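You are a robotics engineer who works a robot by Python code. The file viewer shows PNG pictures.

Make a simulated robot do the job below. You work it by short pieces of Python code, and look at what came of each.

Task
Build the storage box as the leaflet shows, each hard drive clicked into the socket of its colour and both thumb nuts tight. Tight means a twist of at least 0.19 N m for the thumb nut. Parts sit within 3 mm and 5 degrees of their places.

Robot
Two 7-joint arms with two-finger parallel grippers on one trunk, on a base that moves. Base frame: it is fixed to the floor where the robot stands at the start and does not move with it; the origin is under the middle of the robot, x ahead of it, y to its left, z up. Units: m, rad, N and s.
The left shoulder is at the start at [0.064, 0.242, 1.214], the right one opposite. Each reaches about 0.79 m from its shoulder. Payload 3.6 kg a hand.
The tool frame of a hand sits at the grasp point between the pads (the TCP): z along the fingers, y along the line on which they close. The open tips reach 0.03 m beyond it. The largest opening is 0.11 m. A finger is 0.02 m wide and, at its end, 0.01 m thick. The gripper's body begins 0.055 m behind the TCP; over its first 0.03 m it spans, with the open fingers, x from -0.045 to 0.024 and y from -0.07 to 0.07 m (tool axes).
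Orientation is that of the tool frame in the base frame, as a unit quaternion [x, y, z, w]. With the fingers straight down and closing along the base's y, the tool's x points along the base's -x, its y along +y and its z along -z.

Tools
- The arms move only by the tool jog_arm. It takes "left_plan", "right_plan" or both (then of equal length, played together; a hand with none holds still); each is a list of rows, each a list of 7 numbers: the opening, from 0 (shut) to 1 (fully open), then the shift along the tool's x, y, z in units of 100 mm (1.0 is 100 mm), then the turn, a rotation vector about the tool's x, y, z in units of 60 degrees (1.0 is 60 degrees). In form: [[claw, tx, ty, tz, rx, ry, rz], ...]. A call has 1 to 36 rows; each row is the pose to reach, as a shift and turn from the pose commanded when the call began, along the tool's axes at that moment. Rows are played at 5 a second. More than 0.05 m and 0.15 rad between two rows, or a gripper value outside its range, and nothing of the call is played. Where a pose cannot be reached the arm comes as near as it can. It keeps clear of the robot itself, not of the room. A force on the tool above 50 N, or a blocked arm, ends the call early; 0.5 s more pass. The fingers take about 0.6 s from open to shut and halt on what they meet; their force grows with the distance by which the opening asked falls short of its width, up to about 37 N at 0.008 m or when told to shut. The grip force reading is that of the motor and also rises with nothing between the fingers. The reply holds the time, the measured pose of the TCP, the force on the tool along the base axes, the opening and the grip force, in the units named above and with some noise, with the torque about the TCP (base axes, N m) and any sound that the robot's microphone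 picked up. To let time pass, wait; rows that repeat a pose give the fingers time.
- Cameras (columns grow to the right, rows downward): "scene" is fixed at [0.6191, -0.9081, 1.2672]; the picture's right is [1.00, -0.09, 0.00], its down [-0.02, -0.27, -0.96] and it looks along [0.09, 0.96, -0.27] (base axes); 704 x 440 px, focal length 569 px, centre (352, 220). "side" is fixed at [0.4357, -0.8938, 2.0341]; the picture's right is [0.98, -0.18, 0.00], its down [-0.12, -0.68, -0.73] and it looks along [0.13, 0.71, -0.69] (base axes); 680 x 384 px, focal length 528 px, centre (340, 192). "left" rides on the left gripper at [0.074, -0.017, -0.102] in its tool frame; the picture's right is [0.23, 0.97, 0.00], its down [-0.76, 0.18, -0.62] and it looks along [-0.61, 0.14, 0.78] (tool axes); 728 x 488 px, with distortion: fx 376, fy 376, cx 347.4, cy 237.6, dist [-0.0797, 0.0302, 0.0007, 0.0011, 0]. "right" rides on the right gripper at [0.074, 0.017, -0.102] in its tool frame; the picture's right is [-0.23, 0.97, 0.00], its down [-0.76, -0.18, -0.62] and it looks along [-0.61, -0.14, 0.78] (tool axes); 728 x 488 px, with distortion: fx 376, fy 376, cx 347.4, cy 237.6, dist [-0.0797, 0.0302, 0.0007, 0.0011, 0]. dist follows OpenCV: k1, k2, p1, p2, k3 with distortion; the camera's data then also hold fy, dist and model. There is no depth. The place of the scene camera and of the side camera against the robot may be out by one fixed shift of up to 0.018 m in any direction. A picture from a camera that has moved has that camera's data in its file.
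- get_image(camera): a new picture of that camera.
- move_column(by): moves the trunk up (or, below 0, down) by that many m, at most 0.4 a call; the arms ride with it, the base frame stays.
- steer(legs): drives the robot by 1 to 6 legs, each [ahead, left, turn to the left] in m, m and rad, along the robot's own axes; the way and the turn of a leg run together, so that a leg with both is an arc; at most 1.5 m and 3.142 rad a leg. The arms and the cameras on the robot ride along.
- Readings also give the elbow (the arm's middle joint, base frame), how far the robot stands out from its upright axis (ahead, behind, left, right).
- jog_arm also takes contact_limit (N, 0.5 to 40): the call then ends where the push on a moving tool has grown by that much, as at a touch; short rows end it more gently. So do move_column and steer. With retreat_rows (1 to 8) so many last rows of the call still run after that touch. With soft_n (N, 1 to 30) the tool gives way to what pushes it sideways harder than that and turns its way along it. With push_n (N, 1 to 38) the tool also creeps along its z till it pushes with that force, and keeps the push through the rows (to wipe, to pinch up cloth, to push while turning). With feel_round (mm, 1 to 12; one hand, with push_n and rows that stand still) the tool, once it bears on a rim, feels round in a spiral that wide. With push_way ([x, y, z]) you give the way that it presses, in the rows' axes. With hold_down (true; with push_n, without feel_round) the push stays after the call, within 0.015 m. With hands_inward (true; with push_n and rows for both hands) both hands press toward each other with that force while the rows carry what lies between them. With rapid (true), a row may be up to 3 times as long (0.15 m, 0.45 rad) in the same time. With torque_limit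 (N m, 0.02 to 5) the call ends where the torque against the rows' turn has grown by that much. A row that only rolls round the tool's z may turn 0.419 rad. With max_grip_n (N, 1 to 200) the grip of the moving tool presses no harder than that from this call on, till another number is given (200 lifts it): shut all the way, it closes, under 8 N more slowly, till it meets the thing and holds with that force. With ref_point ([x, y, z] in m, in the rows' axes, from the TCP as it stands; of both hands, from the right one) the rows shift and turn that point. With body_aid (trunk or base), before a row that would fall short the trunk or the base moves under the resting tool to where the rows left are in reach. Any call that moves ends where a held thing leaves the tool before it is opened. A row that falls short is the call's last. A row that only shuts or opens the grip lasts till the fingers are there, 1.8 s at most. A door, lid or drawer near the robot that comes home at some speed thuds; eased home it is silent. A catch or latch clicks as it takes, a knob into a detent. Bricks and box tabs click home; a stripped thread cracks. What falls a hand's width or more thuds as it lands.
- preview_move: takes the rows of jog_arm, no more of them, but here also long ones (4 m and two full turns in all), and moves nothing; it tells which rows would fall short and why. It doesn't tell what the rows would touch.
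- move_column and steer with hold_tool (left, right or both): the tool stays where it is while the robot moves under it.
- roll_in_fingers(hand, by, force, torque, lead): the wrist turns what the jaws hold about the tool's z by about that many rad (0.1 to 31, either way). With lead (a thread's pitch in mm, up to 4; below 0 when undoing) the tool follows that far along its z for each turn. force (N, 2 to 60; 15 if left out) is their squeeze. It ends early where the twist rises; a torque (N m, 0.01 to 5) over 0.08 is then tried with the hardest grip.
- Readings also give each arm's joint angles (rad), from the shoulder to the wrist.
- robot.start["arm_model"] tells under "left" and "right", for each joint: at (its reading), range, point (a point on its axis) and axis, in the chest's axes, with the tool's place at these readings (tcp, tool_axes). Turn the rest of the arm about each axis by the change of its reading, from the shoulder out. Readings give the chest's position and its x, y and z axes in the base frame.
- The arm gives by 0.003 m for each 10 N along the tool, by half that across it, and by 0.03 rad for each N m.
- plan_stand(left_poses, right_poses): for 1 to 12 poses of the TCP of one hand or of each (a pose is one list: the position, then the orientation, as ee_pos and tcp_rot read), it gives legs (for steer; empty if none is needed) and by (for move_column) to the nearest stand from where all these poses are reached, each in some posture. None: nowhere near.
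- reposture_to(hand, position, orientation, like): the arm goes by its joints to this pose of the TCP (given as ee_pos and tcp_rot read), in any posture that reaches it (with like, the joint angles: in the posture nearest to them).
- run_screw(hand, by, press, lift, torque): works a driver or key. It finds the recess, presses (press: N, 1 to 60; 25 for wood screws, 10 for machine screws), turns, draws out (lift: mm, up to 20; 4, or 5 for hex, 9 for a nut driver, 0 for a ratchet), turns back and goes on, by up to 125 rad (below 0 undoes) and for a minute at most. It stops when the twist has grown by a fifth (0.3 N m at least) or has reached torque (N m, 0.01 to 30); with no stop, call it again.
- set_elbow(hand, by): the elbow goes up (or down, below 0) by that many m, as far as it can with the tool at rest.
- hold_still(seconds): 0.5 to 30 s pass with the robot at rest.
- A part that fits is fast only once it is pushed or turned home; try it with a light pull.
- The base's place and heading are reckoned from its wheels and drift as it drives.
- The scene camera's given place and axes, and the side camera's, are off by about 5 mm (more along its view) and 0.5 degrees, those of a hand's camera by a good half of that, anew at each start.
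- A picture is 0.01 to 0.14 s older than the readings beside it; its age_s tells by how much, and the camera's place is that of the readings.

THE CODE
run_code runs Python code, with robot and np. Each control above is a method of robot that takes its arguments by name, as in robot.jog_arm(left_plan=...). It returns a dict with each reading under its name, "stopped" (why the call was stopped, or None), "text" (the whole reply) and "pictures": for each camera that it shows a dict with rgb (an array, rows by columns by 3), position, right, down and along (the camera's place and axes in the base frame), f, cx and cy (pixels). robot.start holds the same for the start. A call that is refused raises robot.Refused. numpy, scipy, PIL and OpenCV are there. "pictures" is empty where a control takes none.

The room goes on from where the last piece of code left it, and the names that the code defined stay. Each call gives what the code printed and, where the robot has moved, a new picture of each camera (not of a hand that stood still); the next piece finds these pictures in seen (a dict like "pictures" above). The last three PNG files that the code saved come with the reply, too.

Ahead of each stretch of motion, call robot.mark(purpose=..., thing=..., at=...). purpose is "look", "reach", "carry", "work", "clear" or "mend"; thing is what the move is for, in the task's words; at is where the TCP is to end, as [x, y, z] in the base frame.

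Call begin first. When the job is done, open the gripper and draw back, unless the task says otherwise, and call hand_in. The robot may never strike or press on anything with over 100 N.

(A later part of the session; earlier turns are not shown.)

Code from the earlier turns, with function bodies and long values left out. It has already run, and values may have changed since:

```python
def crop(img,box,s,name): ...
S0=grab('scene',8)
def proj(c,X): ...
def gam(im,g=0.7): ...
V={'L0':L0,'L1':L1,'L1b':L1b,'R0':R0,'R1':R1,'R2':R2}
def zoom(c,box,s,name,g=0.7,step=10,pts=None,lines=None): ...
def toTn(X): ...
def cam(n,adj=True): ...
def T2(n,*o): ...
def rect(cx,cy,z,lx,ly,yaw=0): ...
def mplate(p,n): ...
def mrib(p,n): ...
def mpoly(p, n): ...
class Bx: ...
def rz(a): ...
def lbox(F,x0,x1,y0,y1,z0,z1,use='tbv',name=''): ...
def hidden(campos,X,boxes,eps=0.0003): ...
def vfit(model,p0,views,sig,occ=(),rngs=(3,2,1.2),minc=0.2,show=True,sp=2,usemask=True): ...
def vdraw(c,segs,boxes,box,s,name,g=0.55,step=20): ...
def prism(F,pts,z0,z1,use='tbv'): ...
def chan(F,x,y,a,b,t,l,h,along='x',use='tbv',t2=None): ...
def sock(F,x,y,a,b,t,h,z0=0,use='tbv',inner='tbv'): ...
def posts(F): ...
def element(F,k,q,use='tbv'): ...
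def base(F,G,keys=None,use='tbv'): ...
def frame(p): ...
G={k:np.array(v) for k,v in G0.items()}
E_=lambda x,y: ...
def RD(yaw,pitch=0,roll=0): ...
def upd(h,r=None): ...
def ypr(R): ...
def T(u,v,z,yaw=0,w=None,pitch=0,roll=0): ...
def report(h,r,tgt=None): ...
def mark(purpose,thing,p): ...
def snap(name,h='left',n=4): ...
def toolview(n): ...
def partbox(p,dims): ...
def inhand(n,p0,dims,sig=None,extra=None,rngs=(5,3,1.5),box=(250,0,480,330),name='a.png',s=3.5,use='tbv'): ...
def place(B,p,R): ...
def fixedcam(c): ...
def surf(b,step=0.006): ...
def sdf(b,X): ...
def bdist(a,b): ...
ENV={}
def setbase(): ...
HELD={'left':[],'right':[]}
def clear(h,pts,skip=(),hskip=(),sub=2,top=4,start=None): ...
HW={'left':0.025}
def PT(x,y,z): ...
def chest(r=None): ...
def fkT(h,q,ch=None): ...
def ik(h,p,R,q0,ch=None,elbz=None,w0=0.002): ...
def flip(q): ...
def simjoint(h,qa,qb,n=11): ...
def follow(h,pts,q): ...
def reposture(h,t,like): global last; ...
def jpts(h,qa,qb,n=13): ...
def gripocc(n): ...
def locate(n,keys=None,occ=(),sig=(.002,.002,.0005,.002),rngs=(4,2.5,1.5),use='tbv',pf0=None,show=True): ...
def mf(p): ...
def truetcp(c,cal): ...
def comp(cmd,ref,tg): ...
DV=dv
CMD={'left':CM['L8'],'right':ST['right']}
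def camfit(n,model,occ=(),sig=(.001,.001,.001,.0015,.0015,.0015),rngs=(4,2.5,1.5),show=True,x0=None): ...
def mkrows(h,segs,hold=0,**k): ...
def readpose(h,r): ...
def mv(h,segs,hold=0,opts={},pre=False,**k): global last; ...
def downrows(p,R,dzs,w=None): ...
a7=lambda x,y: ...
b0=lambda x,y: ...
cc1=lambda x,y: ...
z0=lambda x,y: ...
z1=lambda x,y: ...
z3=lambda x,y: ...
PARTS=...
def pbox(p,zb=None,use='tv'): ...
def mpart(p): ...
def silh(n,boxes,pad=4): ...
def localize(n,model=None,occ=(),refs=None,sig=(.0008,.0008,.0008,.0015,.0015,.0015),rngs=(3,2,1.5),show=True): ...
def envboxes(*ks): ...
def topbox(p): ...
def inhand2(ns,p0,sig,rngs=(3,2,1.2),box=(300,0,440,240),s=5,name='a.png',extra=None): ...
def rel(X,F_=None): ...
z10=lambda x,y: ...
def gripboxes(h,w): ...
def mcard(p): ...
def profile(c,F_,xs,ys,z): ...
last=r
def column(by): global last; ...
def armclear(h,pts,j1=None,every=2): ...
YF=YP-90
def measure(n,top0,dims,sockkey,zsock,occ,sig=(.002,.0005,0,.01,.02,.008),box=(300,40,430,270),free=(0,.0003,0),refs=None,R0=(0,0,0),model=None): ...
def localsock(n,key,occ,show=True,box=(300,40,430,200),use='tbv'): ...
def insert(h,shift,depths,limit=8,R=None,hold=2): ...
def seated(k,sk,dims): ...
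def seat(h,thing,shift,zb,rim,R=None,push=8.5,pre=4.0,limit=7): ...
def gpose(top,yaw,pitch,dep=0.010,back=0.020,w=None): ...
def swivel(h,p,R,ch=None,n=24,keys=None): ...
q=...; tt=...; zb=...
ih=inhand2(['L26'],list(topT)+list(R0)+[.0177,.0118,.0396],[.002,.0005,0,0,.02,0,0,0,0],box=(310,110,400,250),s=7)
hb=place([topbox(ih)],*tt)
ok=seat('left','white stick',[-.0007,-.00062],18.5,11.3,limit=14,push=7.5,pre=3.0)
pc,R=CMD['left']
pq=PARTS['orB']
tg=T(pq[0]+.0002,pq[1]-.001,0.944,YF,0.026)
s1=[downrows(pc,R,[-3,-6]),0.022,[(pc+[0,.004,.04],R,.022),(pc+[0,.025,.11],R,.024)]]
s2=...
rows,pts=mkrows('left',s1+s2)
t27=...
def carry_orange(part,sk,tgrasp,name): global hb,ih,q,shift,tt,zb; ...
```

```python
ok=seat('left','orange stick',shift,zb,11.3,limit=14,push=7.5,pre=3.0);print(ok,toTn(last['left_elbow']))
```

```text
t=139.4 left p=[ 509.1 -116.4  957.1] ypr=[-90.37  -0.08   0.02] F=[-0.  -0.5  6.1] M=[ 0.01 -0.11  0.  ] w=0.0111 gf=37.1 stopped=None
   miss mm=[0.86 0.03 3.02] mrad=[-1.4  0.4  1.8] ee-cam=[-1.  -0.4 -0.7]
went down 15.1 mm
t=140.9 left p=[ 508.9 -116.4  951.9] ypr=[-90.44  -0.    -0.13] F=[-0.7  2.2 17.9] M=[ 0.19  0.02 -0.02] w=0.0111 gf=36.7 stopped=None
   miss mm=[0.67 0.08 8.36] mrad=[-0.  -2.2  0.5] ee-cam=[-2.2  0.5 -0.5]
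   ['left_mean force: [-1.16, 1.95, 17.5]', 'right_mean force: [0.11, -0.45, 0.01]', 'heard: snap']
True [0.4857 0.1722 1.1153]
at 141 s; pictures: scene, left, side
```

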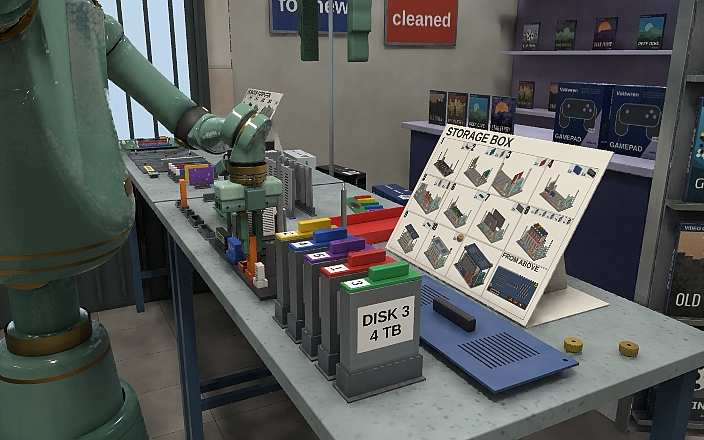

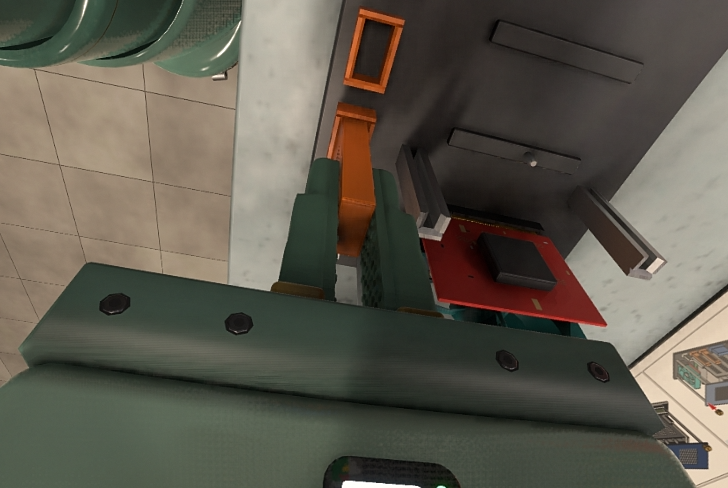

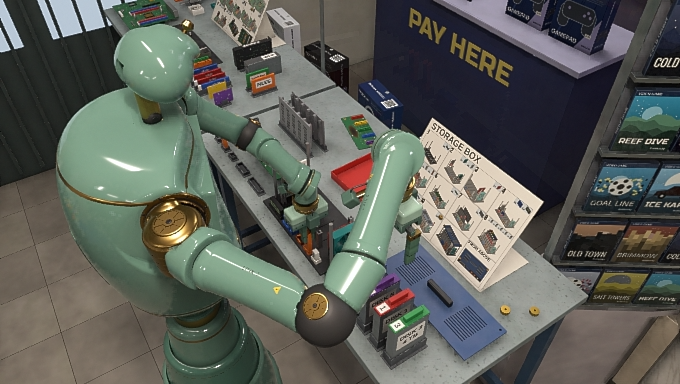

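```python
seated('or1s','or1',(.012,.024,.082));HELD['left']=[];HW['left']=0
pc,R=CMD['left'];pq=PARTS['orA'];tg=T(pq[0]-.0002,pq[1]-.0005,0.944,YF,0.026)
s1=[downrows(pc,R,[-3.5,-7]),0.023,[(pc+[0,0,.06],R,.023),(pc+[.003,.015,.11],R,.024)]]
s2=[[T(.525,0.0,1.105,YF,.026),T(.54,.18,1.11,YF,.026),T(tg[0][0]+.005,tg[0][1]-.035,1.075,YF,.026),T(*tg[0][:2],1.02,YF,.026),T(*tg[0][:2],.985,YF,.026)],([tg],dict(vmax=0.015,ease=1))]
rows,pts=mkrows('left',s1+s2)
if clear('left',pts[3:],start=pts[2])>0.003 and mv('left',s1+s2,pre=True):
    mark('clear','orange stick',pc+[.003,.015,.11]);mv('left',s1)
    mark('reach','orange stick',tg[0]);r=mv('left',s2+[0.0],hold=1);snap('L29');print(last['left_joint angles'],toTn(last['left_elbow']))
    t29=localize('L29')
    if r['stopped'] is None and 0.0095<r['left_width']<0.013 and np.linalg.norm(t29[0]-tg[0])<0.003: carry_orange('orA','or2',t29,'L30')
```

```text
clearance: [(('tip', 'or1s'), np.float64(4.2), 0), (('finger', 'or1s'), np.float64(4.4), 0), (('finger', 'orA'), np.float64(7.0), 27), (('tip', 'orA'), np.float64(7.0), 25)]
31 every row is in reach
t=143.5 left p=[ 511.1 -103.8 1053.6] ypr=[-90.44   0.01  -0.01] F=[ 0.3 -0.3 -0.3] M=[ 0.02 -0.03  0.  ] w=0.023 gf=0.1 stopped=None
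   miss mm=[-0.14 -2.33  0.01] mrad=[ 0.2 -0.1  0.6] ee-cam=[0.5 1.4 0.1]
t=149.2 left p=[512.3 457.6 942.3] ypr=[-90.34   0.02   0.08] F=[-0.4 -0.5 -0.6] M=[-0.01  0.02  0.01] w=0.0111 gf=37.1 stopped=None
   miss mm=[ 0.82  0.67 -1.75] mrad=[0.3 1.3 2.4] ee-cam=[-0.7 -0.   0.4]
   ['left_mean force: [0.11, 0.05, -0.16]', 'right_mean force: [0.1, 0.29, -0.13]']
[0.67, 1.756, -1.553, 1.677, 1.871, -0.75, -1.25] [0.3332 0.4525 1.3646]
L29 adj [-0.36  0.55 -1.18 -0.56  0.45  0.15] matches [14, 26, 11, 27] edges None
  true tcp [511.95 457.79 943.57] [-90.33  -0.01   0.04] true-cmd [ 0.47  0.84 -0.43] [-0.1  0.8  2.5]
clearance: [(('held', 's_or2'), np.float64(6.8), 27), (('held', 's_or1'), np.float64(16.5), 27), (('held', 'or1s'), np.float64(18.2), 27), (('held', 'plate'), np.float64(18.5), 27)]
28 every row is in reach
t=155.2 left p=[510.1 -73.2 970.6] ypr=[-90.32  -0.08   0.11] F=[ 0.4 -0.4 -0.3] M=[ 0.   -0.02 -0.02] w=0.0111 gf=36.9 stopped=None
   miss mm=[ 0.19 -0.56  0.63] mrad=[-1.4  1.9  2.7] ee-cam=[-0.3  1.1  0. ]
[0.665, 0.459, -1.114, 2.018, 1.628, -2.307, 0.777] [0.4711 0.2095 1.1049]
L30 adj [ 0.56 -1.6  -1.48  1.04 -0.98 -0.  ] matches [10, 8] edges (276, np.float64(0.19))
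  true tcp [509.97 -70.86 970.65] [-90.35  -0.03   0.17] true-cmd [0.1  1.76 0.71] [-0.6  2.9  2.1]
fit [-0.44  0.59 -0.31  4.85 -3.11  0.   23.6  11.6  81.68] 
  sd [0.05 0.13 0.   2.02 1.14 0.   0.   0.   0.  ] n 85 mad px 0.28
bottom centre [-72.7  -40.    19.22] ends [-72.72 -28.2   19.17] [-72.67 -51.8   19.26] top [-72.06 -39.69 100.89]
socket [-72.76 -40.02] => shift [-0.06 -0.02] axes mrad [  -2. 1000.   -4.] [   -8.    -4. -1000.]
fit [-72.84 -40.04   6.55  12.62   2.86  11.73] 
  sd [0.03 0.04 0.   0.   0.   0.  ] n 141 mad px 0.26
shift [-0.1364 -0.0367]
at 155 s; pictures: scene, left, side, a.png, b.png
```

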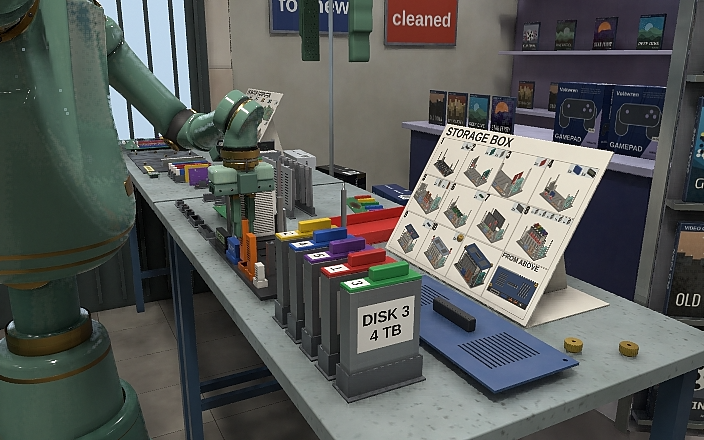

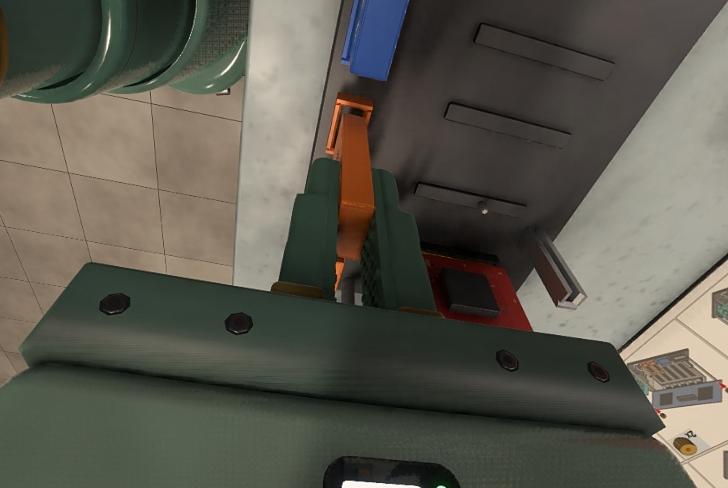

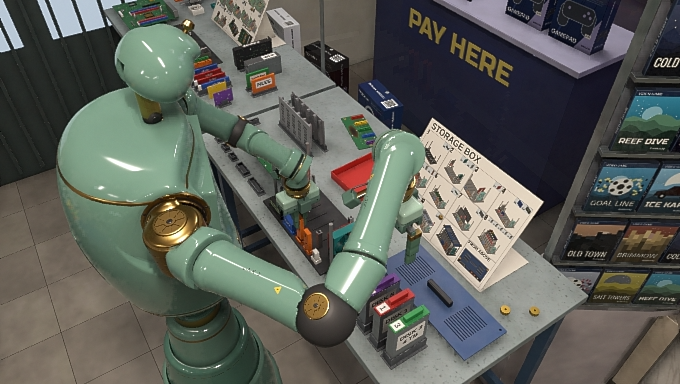

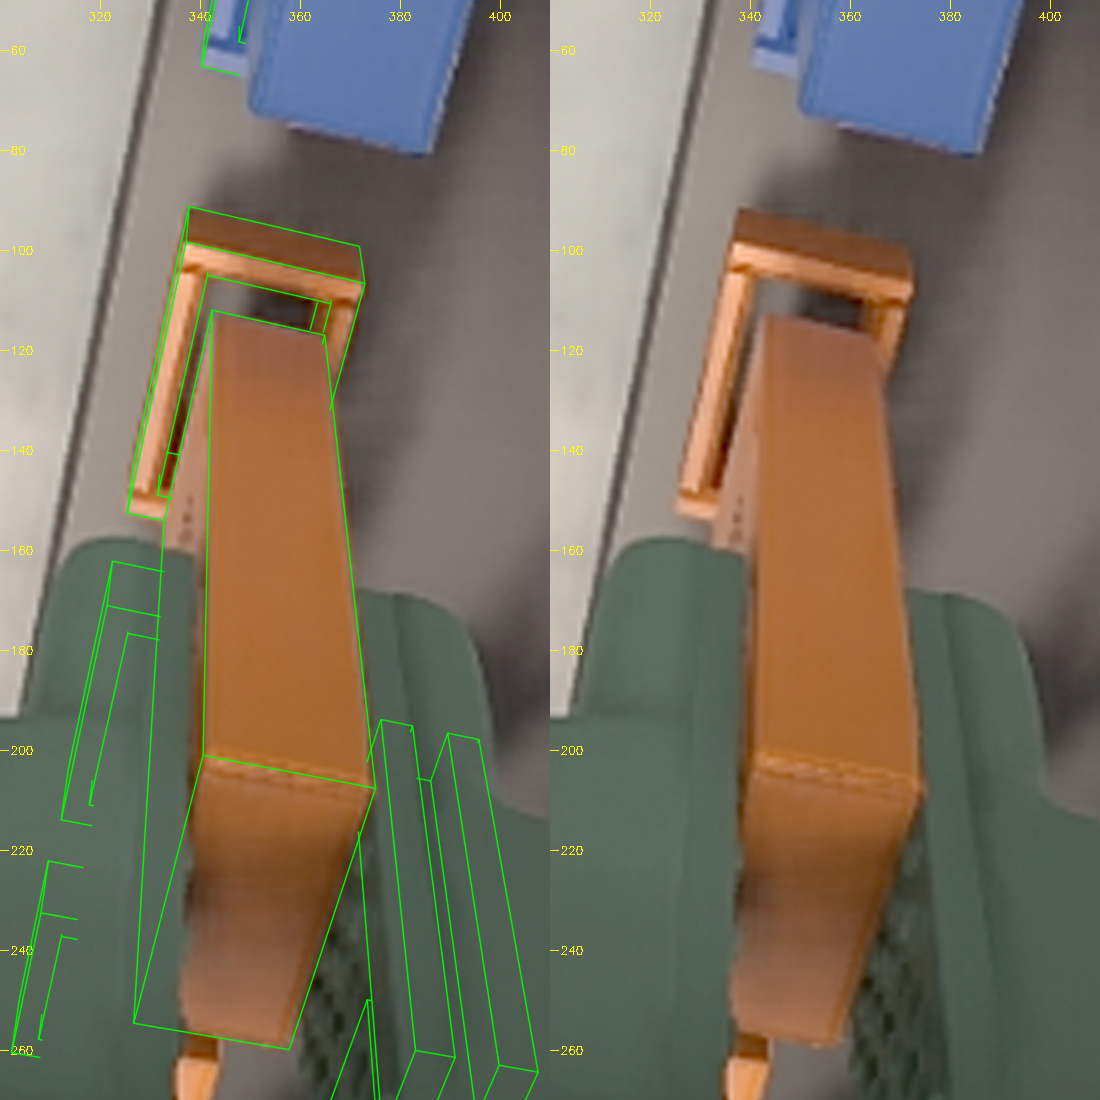

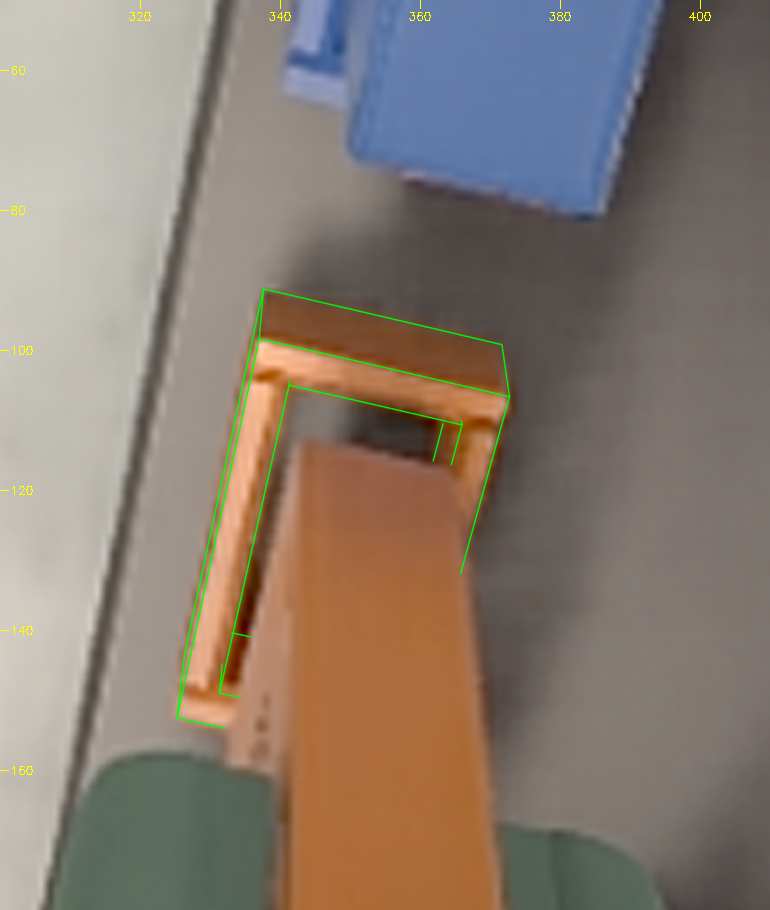

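```python
ok=seat('left','orange stick',shift,zb,11.3,limit=14,push=7.5,pre=3.0);print(ok,toTn(last['left_elbow']))
zoom(V['L20'],(420,0,728,335),4,'a.png',g=0.7);zoom(V['L12'],(420,55,710,230),5,'b.png',g=0.7)
crop(gam(S0['rgb']),(205,195,280,235),16,'c.png')
```

```text
t=157.1 left p=[509.9 -72.1 956.3] ypr=[-90.3   -0.13   0.52] F=[-3.2  0.3  6.2] M=[0.05 0.21 0.01] w=0.0111 gf=36.7 stopped=None
   miss mm=[0.21 0.56 2.59] mrad=[-2.2  9.1  2.9] ee-cam=[-0.9  0.1  0.1]
went down 14.2 mm
t=158.6 left p=[511.  -73.2 951.2] ypr=[-90.42   0.14   0.18] F=[-2.2  2.9 21.6] M=[0.27 0.21 0.02] w=0.0111 gf=37.1 stopped=None
   miss mm=[ 1.3  -0.57  7.95] mrad=[2.5 3.2 0.9] ee-cam=[-1.6  1.2 -0.9]
   ['left_mean force: [-3.85, 1.18, 20.21]', 'right_mean force: [-0.24, -0.42, 0.16]', 'heard: snap']
True [0.4574 0.2052 1.0935]
at 159 s; pictures: scene, left, side, a.png, b.png, c.png
```

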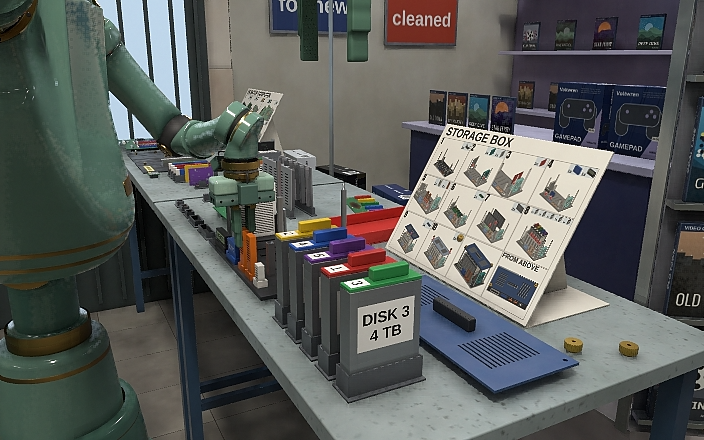

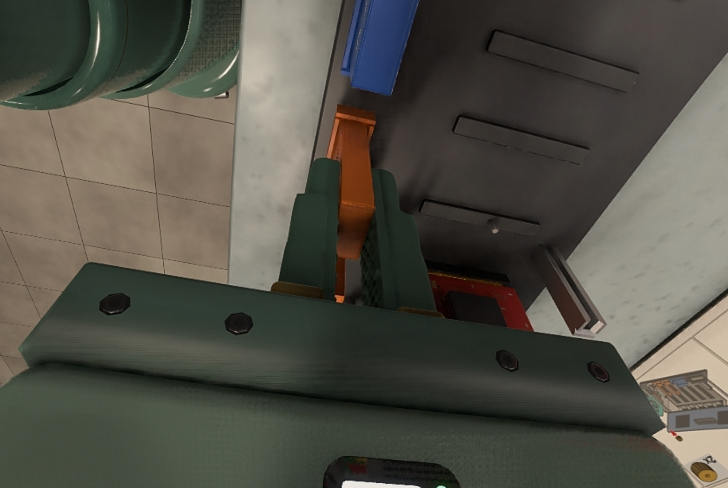

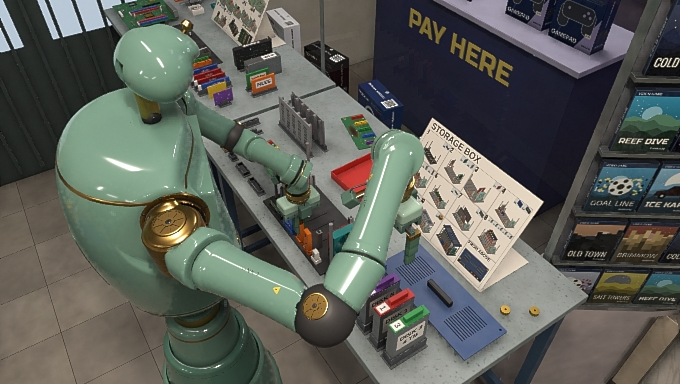

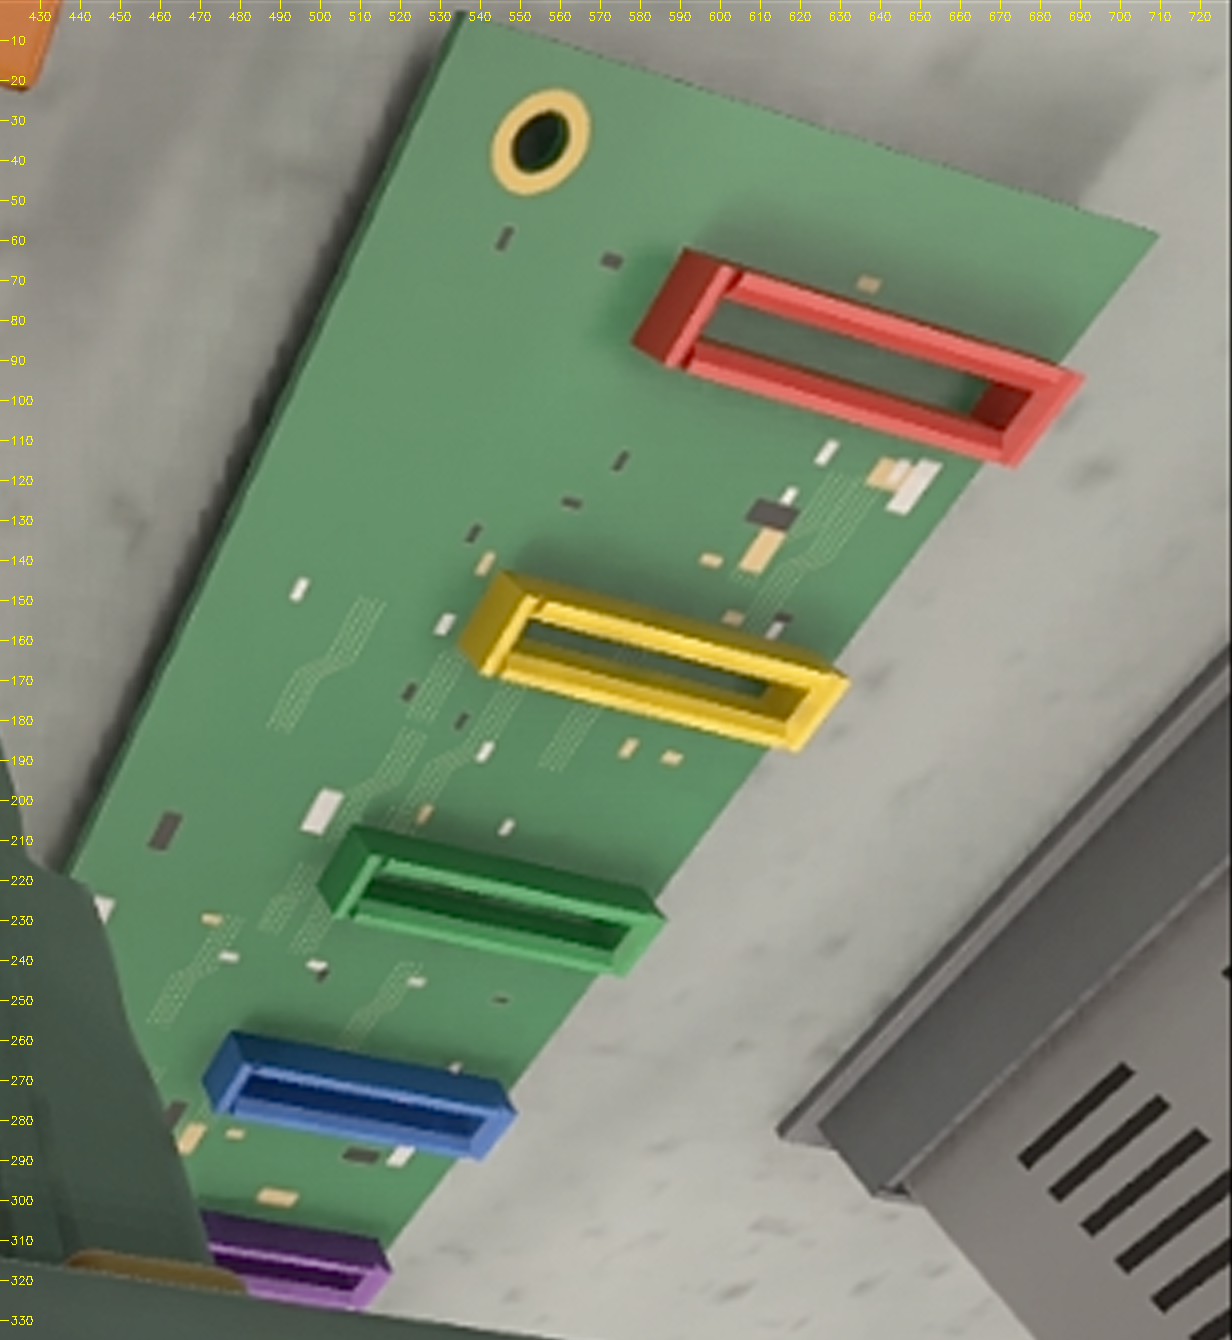

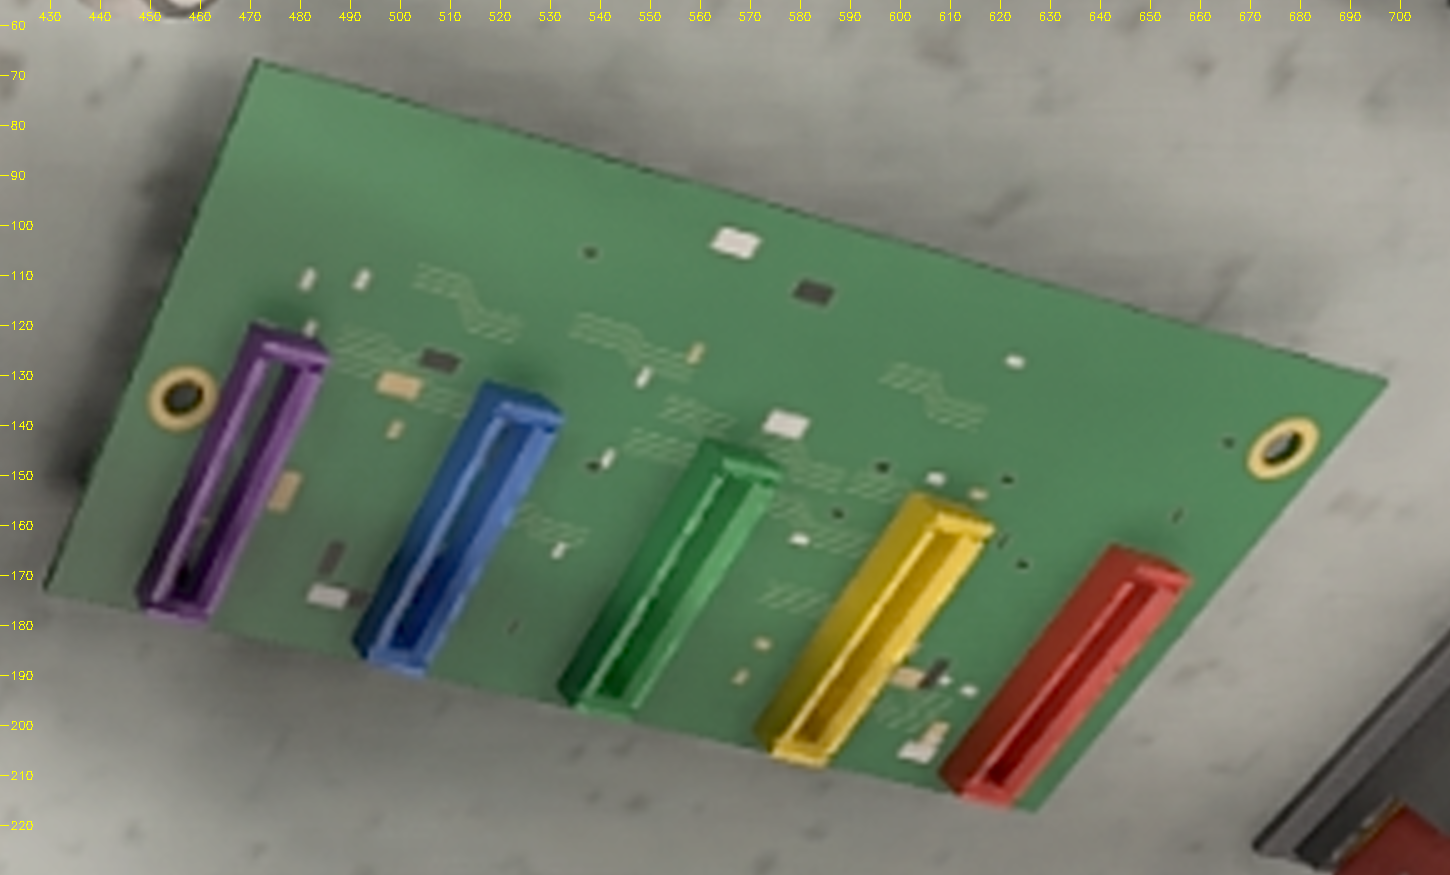

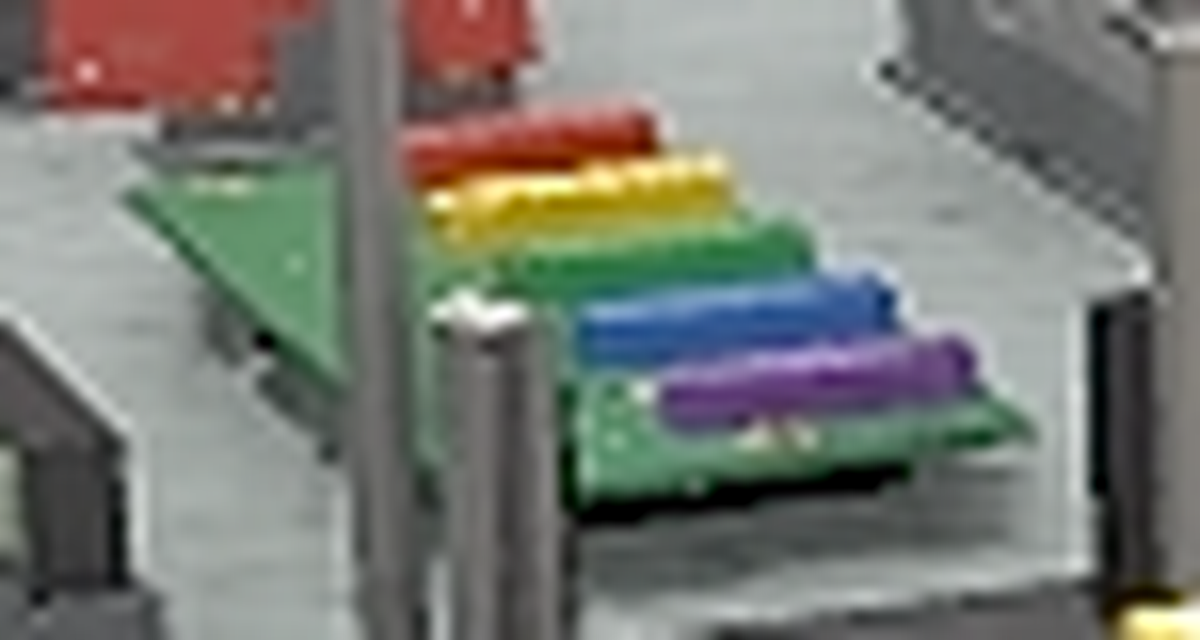

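```python
import inspect
bc=np.array([0.615,0.29,0.879])
for n in V:
    c=cam(n) if 'hand' in V[n] else None
    if c is None: continue
    P=proj(c,np.array([[0.57,0.19,0.879],[0.66,0.19,0.879],[0.66,0.39,0.879],[0.57,0.39,0.879]]))
    print(n,np.round(c['position'],3),np.round(P).astype(int).tolist(),np.round(np.linalg.norm(c['position']-bc),3), n in DV)
```

```text
L0 [0.325 0.248 1.296] [[337, 188], [349, 242], [491, 222], [495, 165]] 0.51 True
L1 [0.457 0.211 1.296] [[331, 77], [335, 154], [500, 150], [517, 73]] 0.453 True
L1b [0.458 0.212 1.297] [[331, 77], [336, 153], [501, 149], [518, 72]] 0.453 False
R0 [ 0.268 -0.481  1.295] [[5871, -2664], [3343, -1006], [32944, -14212], [100958, -53558]] 0.942 False
R1 [ 0.504 -0.517  1.296] [[32951, -23383], [9362, -5088], [139342, -77101], [1033047, -681073]] 0.915 False
R2 [ 0.711 -0.286  1.177] [[-24602964, 17022833], [1097392, -686935], [4865434, -2147855], [-94300128, 45978075]] 0.656 False
L2 [ 0.452 -0.064  1.183] [[641, 125], [599, 211], [789, 211], [881, 123]] 0.494 True
R3 [ 0.425 -0.455  1.292] [[1401, -180], [1105, 22], [2136, -230], [3746, -944]] 0.872 False
L3 [ 0.601 -0.07   1.227] [[479, 197], [403, 227], [454, 325], [516, 305]] 0.501 True
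L4 [0.865 0.176 1.155] [[776, 46], [652, 28], [530, 253], [612, 261]] 0.389 True
L5 [0.861 0.183 1.061] [[1033, 50], [794, 41], [572, 323], [673, 331]] 0.324 True
L6 [0.634 0.209 1.338] [[393, -120], [317, -48], [420, 109], [487, 64]] 0.466 True
L7 [0.641 0.177 1.278] [[420, -120], [345, -20], [482, 121], [554, 57]] 0.415 True
L8 [ 0.518 -0.192  1.107] [[849, 185], [735, 272], [933, 308], [1169, 232]] 0.542 True
L9 [ 0.52  -0.193  1.072] [[926, 209], [774, 300], [1013, 342], [1377, 267]] 0.529 True
L10 [ 0.523 -0.142  1.188] [[705, 125], [636, 207], [789, 242], [895, 169]] 0.539 True
L11 [0.555 0.518 1.09 ] [[-1785, -911], [-438, -4], [95, 115], [57, -81]] 0.317 False
L12 [0.524 0.096 1.155] [[463, 64], [421, 175], [622, 218], [695, 128]] 0.349 True
L13 [0.521 0.095 1.098] [[488, 96], [434, 218], [661, 263], [758, 166]] 0.308 False
L14 [0.556 0.46  1.062] [[-1306, -681], [-303, 57], [178, 152], [169, -51]] 0.256 False
L15 [ 0.528 -0.165  1.087] [[867, 178], [738, 274], [957, 312], [1246, 228]] 0.508 True
L16 [ 0.531 -0.167  1.076] [[899, 185], [755, 284], [992, 325], [1338, 239]] 0.505 True
L17 [ 0.531 -0.166  1.074] [[907, 187], [759, 287], [1003, 329], [1368, 243]] 0.503 True
L18 [ 0.53  -0.167  1.07 ] [[916, 190], [763, 289], [1011, 332], [1396, 248]] 0.502 True
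L19 [ 0.527 -0.153  1.221] [[692, 108], [631, 187], [776, 220], [869, 148]] 0.567 True
R4 [ 0.424 -0.454  1.39 ] [[1032, -97], [916, 24], [1373, -102], [1861, -397]] 0.923 False
L20 [0.494 0.396 1.054] [[388, 323], [500, 339], [702, 74], [525, 21]] 0.238 True
L21 [0.494 0.393 1.016] [[396, 366], [521, 380], [793, 88], [572, 26]] 0.21 True
L22 [0.494 0.067 1.045] [[2416, -3510], [3866, -2894], [-326574, 453639], [-45635, 107866]] 0.303 True
L23 [0.493 0.294 1.013] [[458, 257], [616, 285], [3927, -2250], [2167, -2470]] 0.181 True
L24 [0.494 0.15  1.039] [[615, -138], [871, -72], [2144583885644, -2546954561353], [-104065762, 222217199]] 0.245 True
L25 [0.495 0.629 0.986] [[340, 376], [414, 385], [508, 328], [393, 311]] 0.375 True
L26 [ 0.493 -0.045  1.012] [[-363, 1426], [-2374, 2784], [-26, 685], [117, 673]] 0.381 True
L27 [0.495 0.474 1.047] [[362, 385], [461, 396], [603, 215], [455, 183]] 0.277 True
L28 [ 0.494 -0.038  1.075] [[1272142, -2884972], [461278, -579237], [-36769, 61164], [-9875, 26755]] 0.401 True
L29 [0.495 0.535 1.047] [[346, 418], [435, 427], [546, 290], [417, 269]] 0.32 True
L30 [0.493 0.006 1.074] [[22018, -46020], [21694, -24079], [-159606, 249028], [-31822, 80946]] 0.365 True
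at 159 s; pictures: none, as the robot has not moved
```

```python
zoom(V['L1'],(310,50,540,175),6,'a.png',g=0.6,step=20)
zoom(V['L21'],(370,10,728,400),3,'b.png',g=0.6,step=20)
zoom(V['L12'],(400,40,720,240),4,'c.png',g=0.6,step=20)
```

```text
at 159 s; pictures: a.png, b.png, c.png
```

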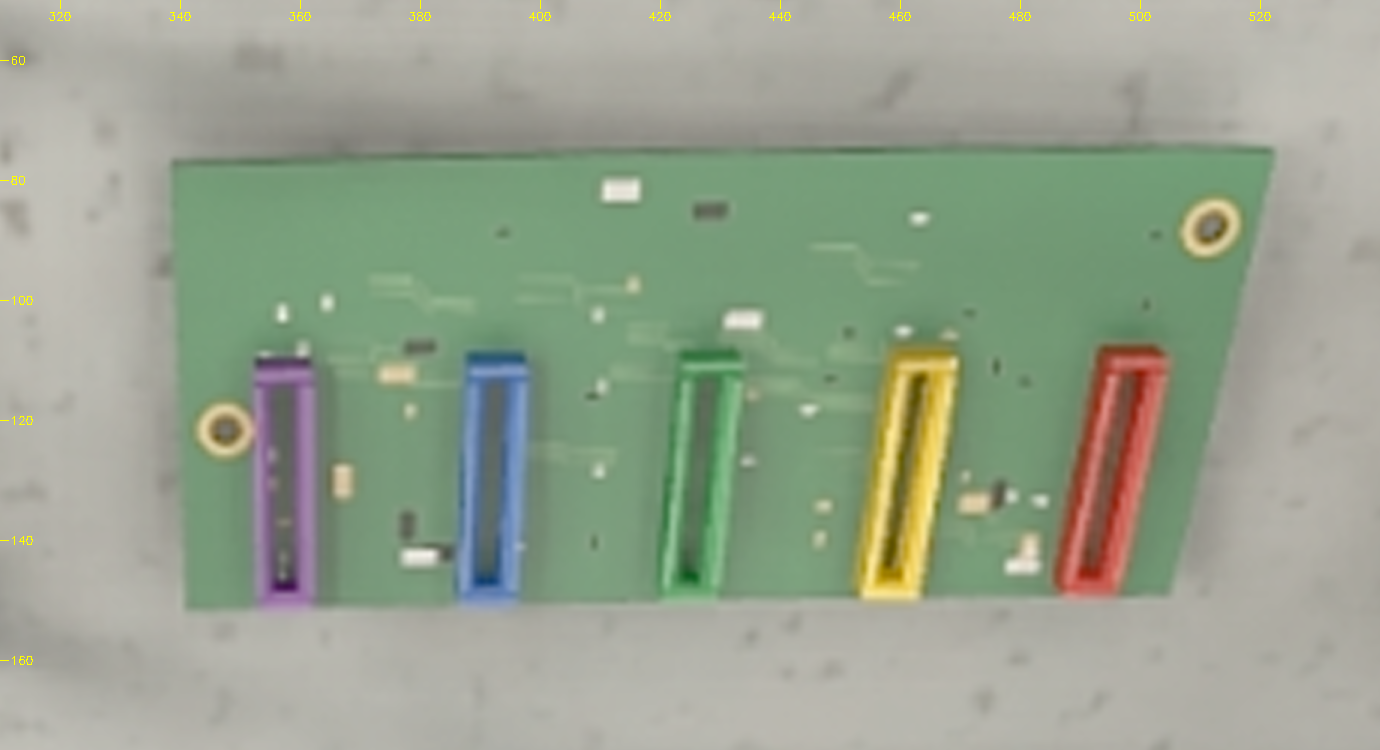

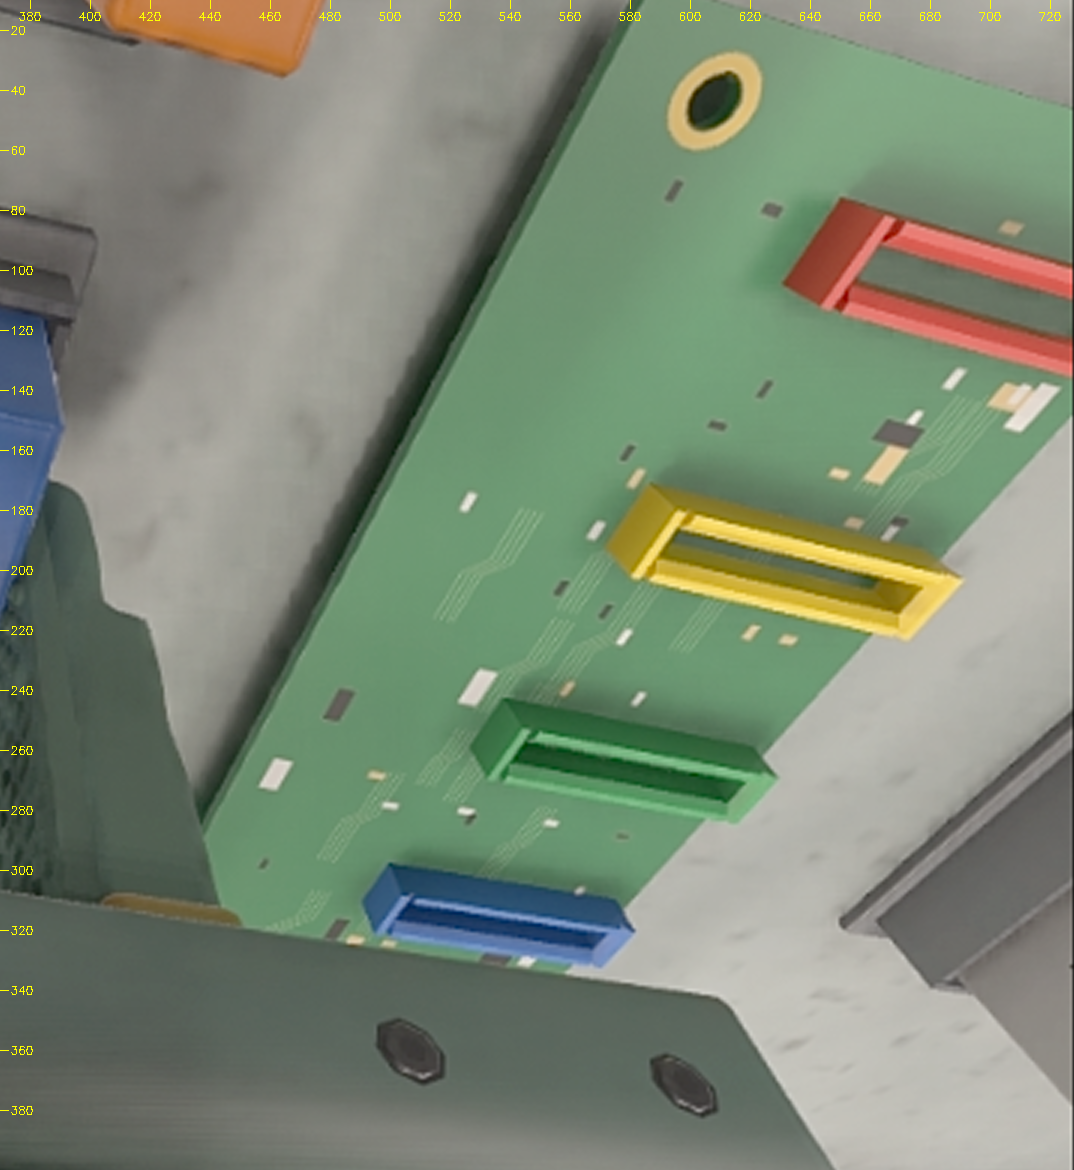

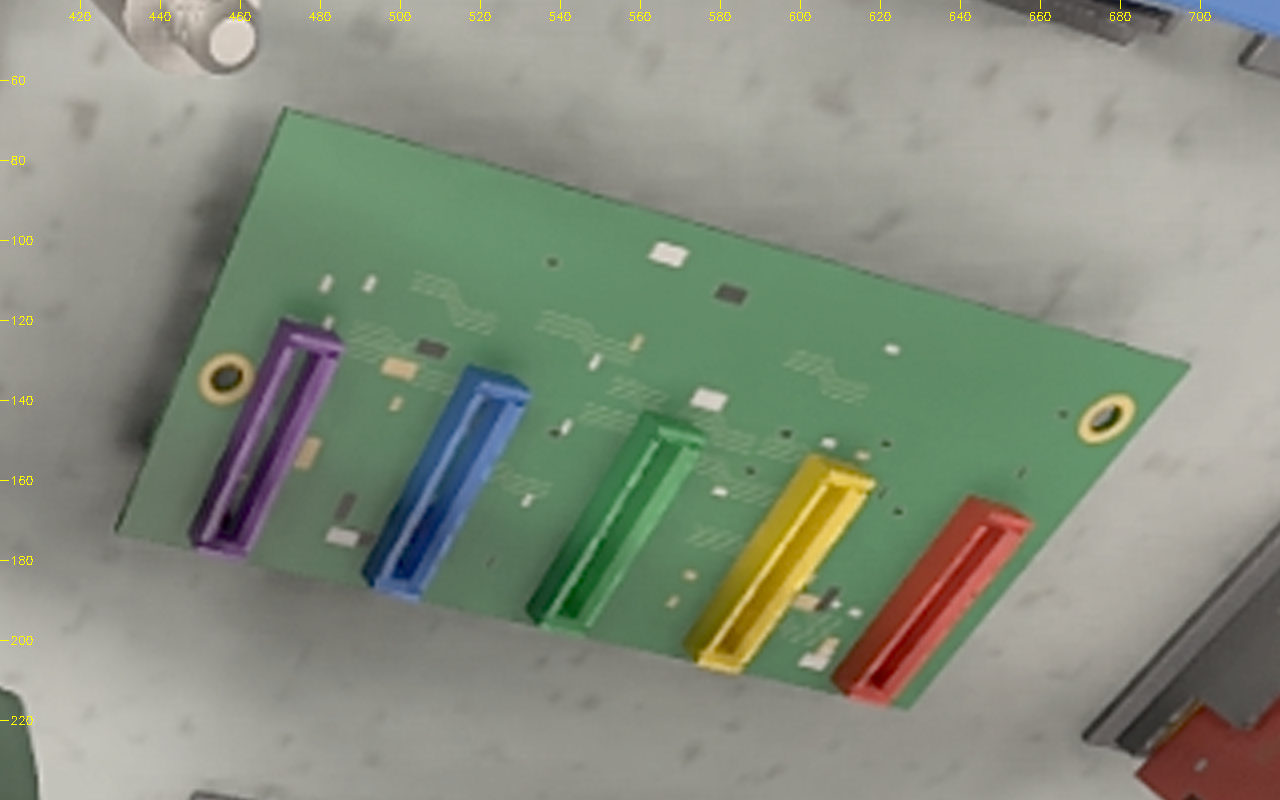

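```python
def zp(x,y,box,s): return (box[0]+x/s,box[1]+y/s)
b1=(310,50);b2=(400,40);b3=(370,10)
c1,c12,c21=cam('L1'),cam('L12'),cam('L21')
pp={'FR':((172,160),(286,108)),'FL':((1273,147),(1190,366)),'BL':((1171,593),(908,708)),'BR':((187,608),(118,530)),'hR':((225,430),(226,378)),'hL':((1211,227),(1106,418))}
for k,(a,b) in pp.items():
    T2(k,(c1,zp(*a,b1,6)),(c12,zp(*b,b2,4)))
T2('hL3',(c1,zp(1211,227,b1,6)),(c12,zp(1106,418,b2,4)),(c21,zp(714,101,b3,3)))
T2('yel top BL',(c1,zp(920,600,b1,6)),(c21,zp(962,579,b3,3)))
T2('yel top BR',(c1,zp(860,600,b1,6)),(c21,zp(908,639,b3,3)))
T2('yel top FL',(c1,zp(958,362,b1,6)),(c21,zp(683,510,b3,3)))
```

```text
FR [0.5709 0.1979 0.8748] [array([0. , 0.1]), array([ 0. , -0.2])]
FL [0.5723 0.3965 0.8769] [array([0. , 0.3]), array([ 0.1, -0.4])]
BL [0.6598 0.3968 0.8764] [array([ 0. , -0.1]), array([-0. ,  0.1])]
BR [0.6578 0.197  0.8768] [array([-0. , -0.2]), array([-0.1,  0.3])]
hR [0.6206 0.2058 0.8777] [array([-0. , -0.1]), array([-0. ,  0.1])]
hL [0.5862 0.3882 0.8769] [array([-0. , -0.1]), array([-0. ,  0.1])]
hL3 [0.5862 0.388  0.8772] [array([-0.1, -0. ]), array([0.1, 0.2]), array([-0.2, -0.1])]
yel top BL [0.6559 0.3423 0.8854] [array([-0.2, -0.2]), array([ 1.1, -0.1])]
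yel top BR [0.6564 0.3308 0.8847] [array([0.1, 0.1]), array([-0.3,  0. ])]
yel top FL [0.6081 0.3426 0.8853] [array([0.1, 0.1]), array([-0.5,  0. ])]
at 159 s; pictures: none, as the robot has not moved
```

```python
def circ(Fb,x,y,z,r,n=12):
    o,R=Fb;a=np.linspace(0,2*np.pi,n+1);rr=r/np.cos(np.pi/n)**0.67
    P=[o+R@np.array([x+rr*np.cos(t),y+rr*np.sin(t),z]) for t in a];return list(zip(P[:-1],P[1:]))
def boardm(Fb,q,inner=''):
    hx,hy,th,sx,sy,pit,sa,sb,sh,h1x,h1y,h2x,h2y,rr=q
    S=prism(Fb,[(-hx,-hy),(-hx,hy),(hx,hy),(hx,-hy)],-th,0,'tb');B=[lbox(Fb,-hx,hx,-hy,hy,-th,0,name='held')]
    for k in range(-2,3):
        y=sy+k*pit;S+=prism(Fb,[(sx-sa,y-sb),(sx-sa,y+sb),(sx+sa,y+sb),(sx+sa,y-sb)],0,sh,'tbv');B.append(lbox(Fb,sx-sa,sx+sa,y-sb,y+sb,0,sh,name='held'))
    S+=circ(Fb,h1x,h1y,0,rr,8)+circ(Fb,h2x,h2y,0,rr,8)
    return S,B
def bm(p): return boardm(frame(p[:4]),p[4:])
pb0=[0.6152,0.297,0.877,-0.005, 0.0437,0.0996,0.002, 0.017,0.0,0.0395,0.024,0.0057,0.008, 0.006,-0.0912,-0.0295,0.091,0.005]
vs={n:cam(n) for n in['L0','L1','L4','L5','L7','L12','L20','L21','L27','L29']}
pb=vfit(bm,pb0,vs,[.002,.002,.002,.02]+[.002]*14,occ=[b for k in('wall1','wall2','posts') for b in ENV[k]])
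S,B=bm(pb)
vdraw(cam('L21'),S,B,(370,10,728,400),3,'a.png',g=0.6);vdraw(cam('L12'),S,B,(400,40,720,240),4,'b.png',g=0.6);vdraw(cam('L5'),S,B,(500,20,728,350),3,'c.png',g=0.6)
```

```text
fit [615.29 296.84 877.32  -8.15  43.88  99.86   0.28  16.17   0.    39.96  24.22   5.57   7.87   6.14 -90.9  -29.81  90.79   5.16] 
  sd [0.02 0.02 0.02 0.23 0.02 0.02 0.04 0.03 0.02 0.01 0.02 0.01 0.02 0.08 0.08 0.04 0.04 0.02] n 4673 mad px 0.25
at 159 s; pictures: a.png, b.png, c.png
```

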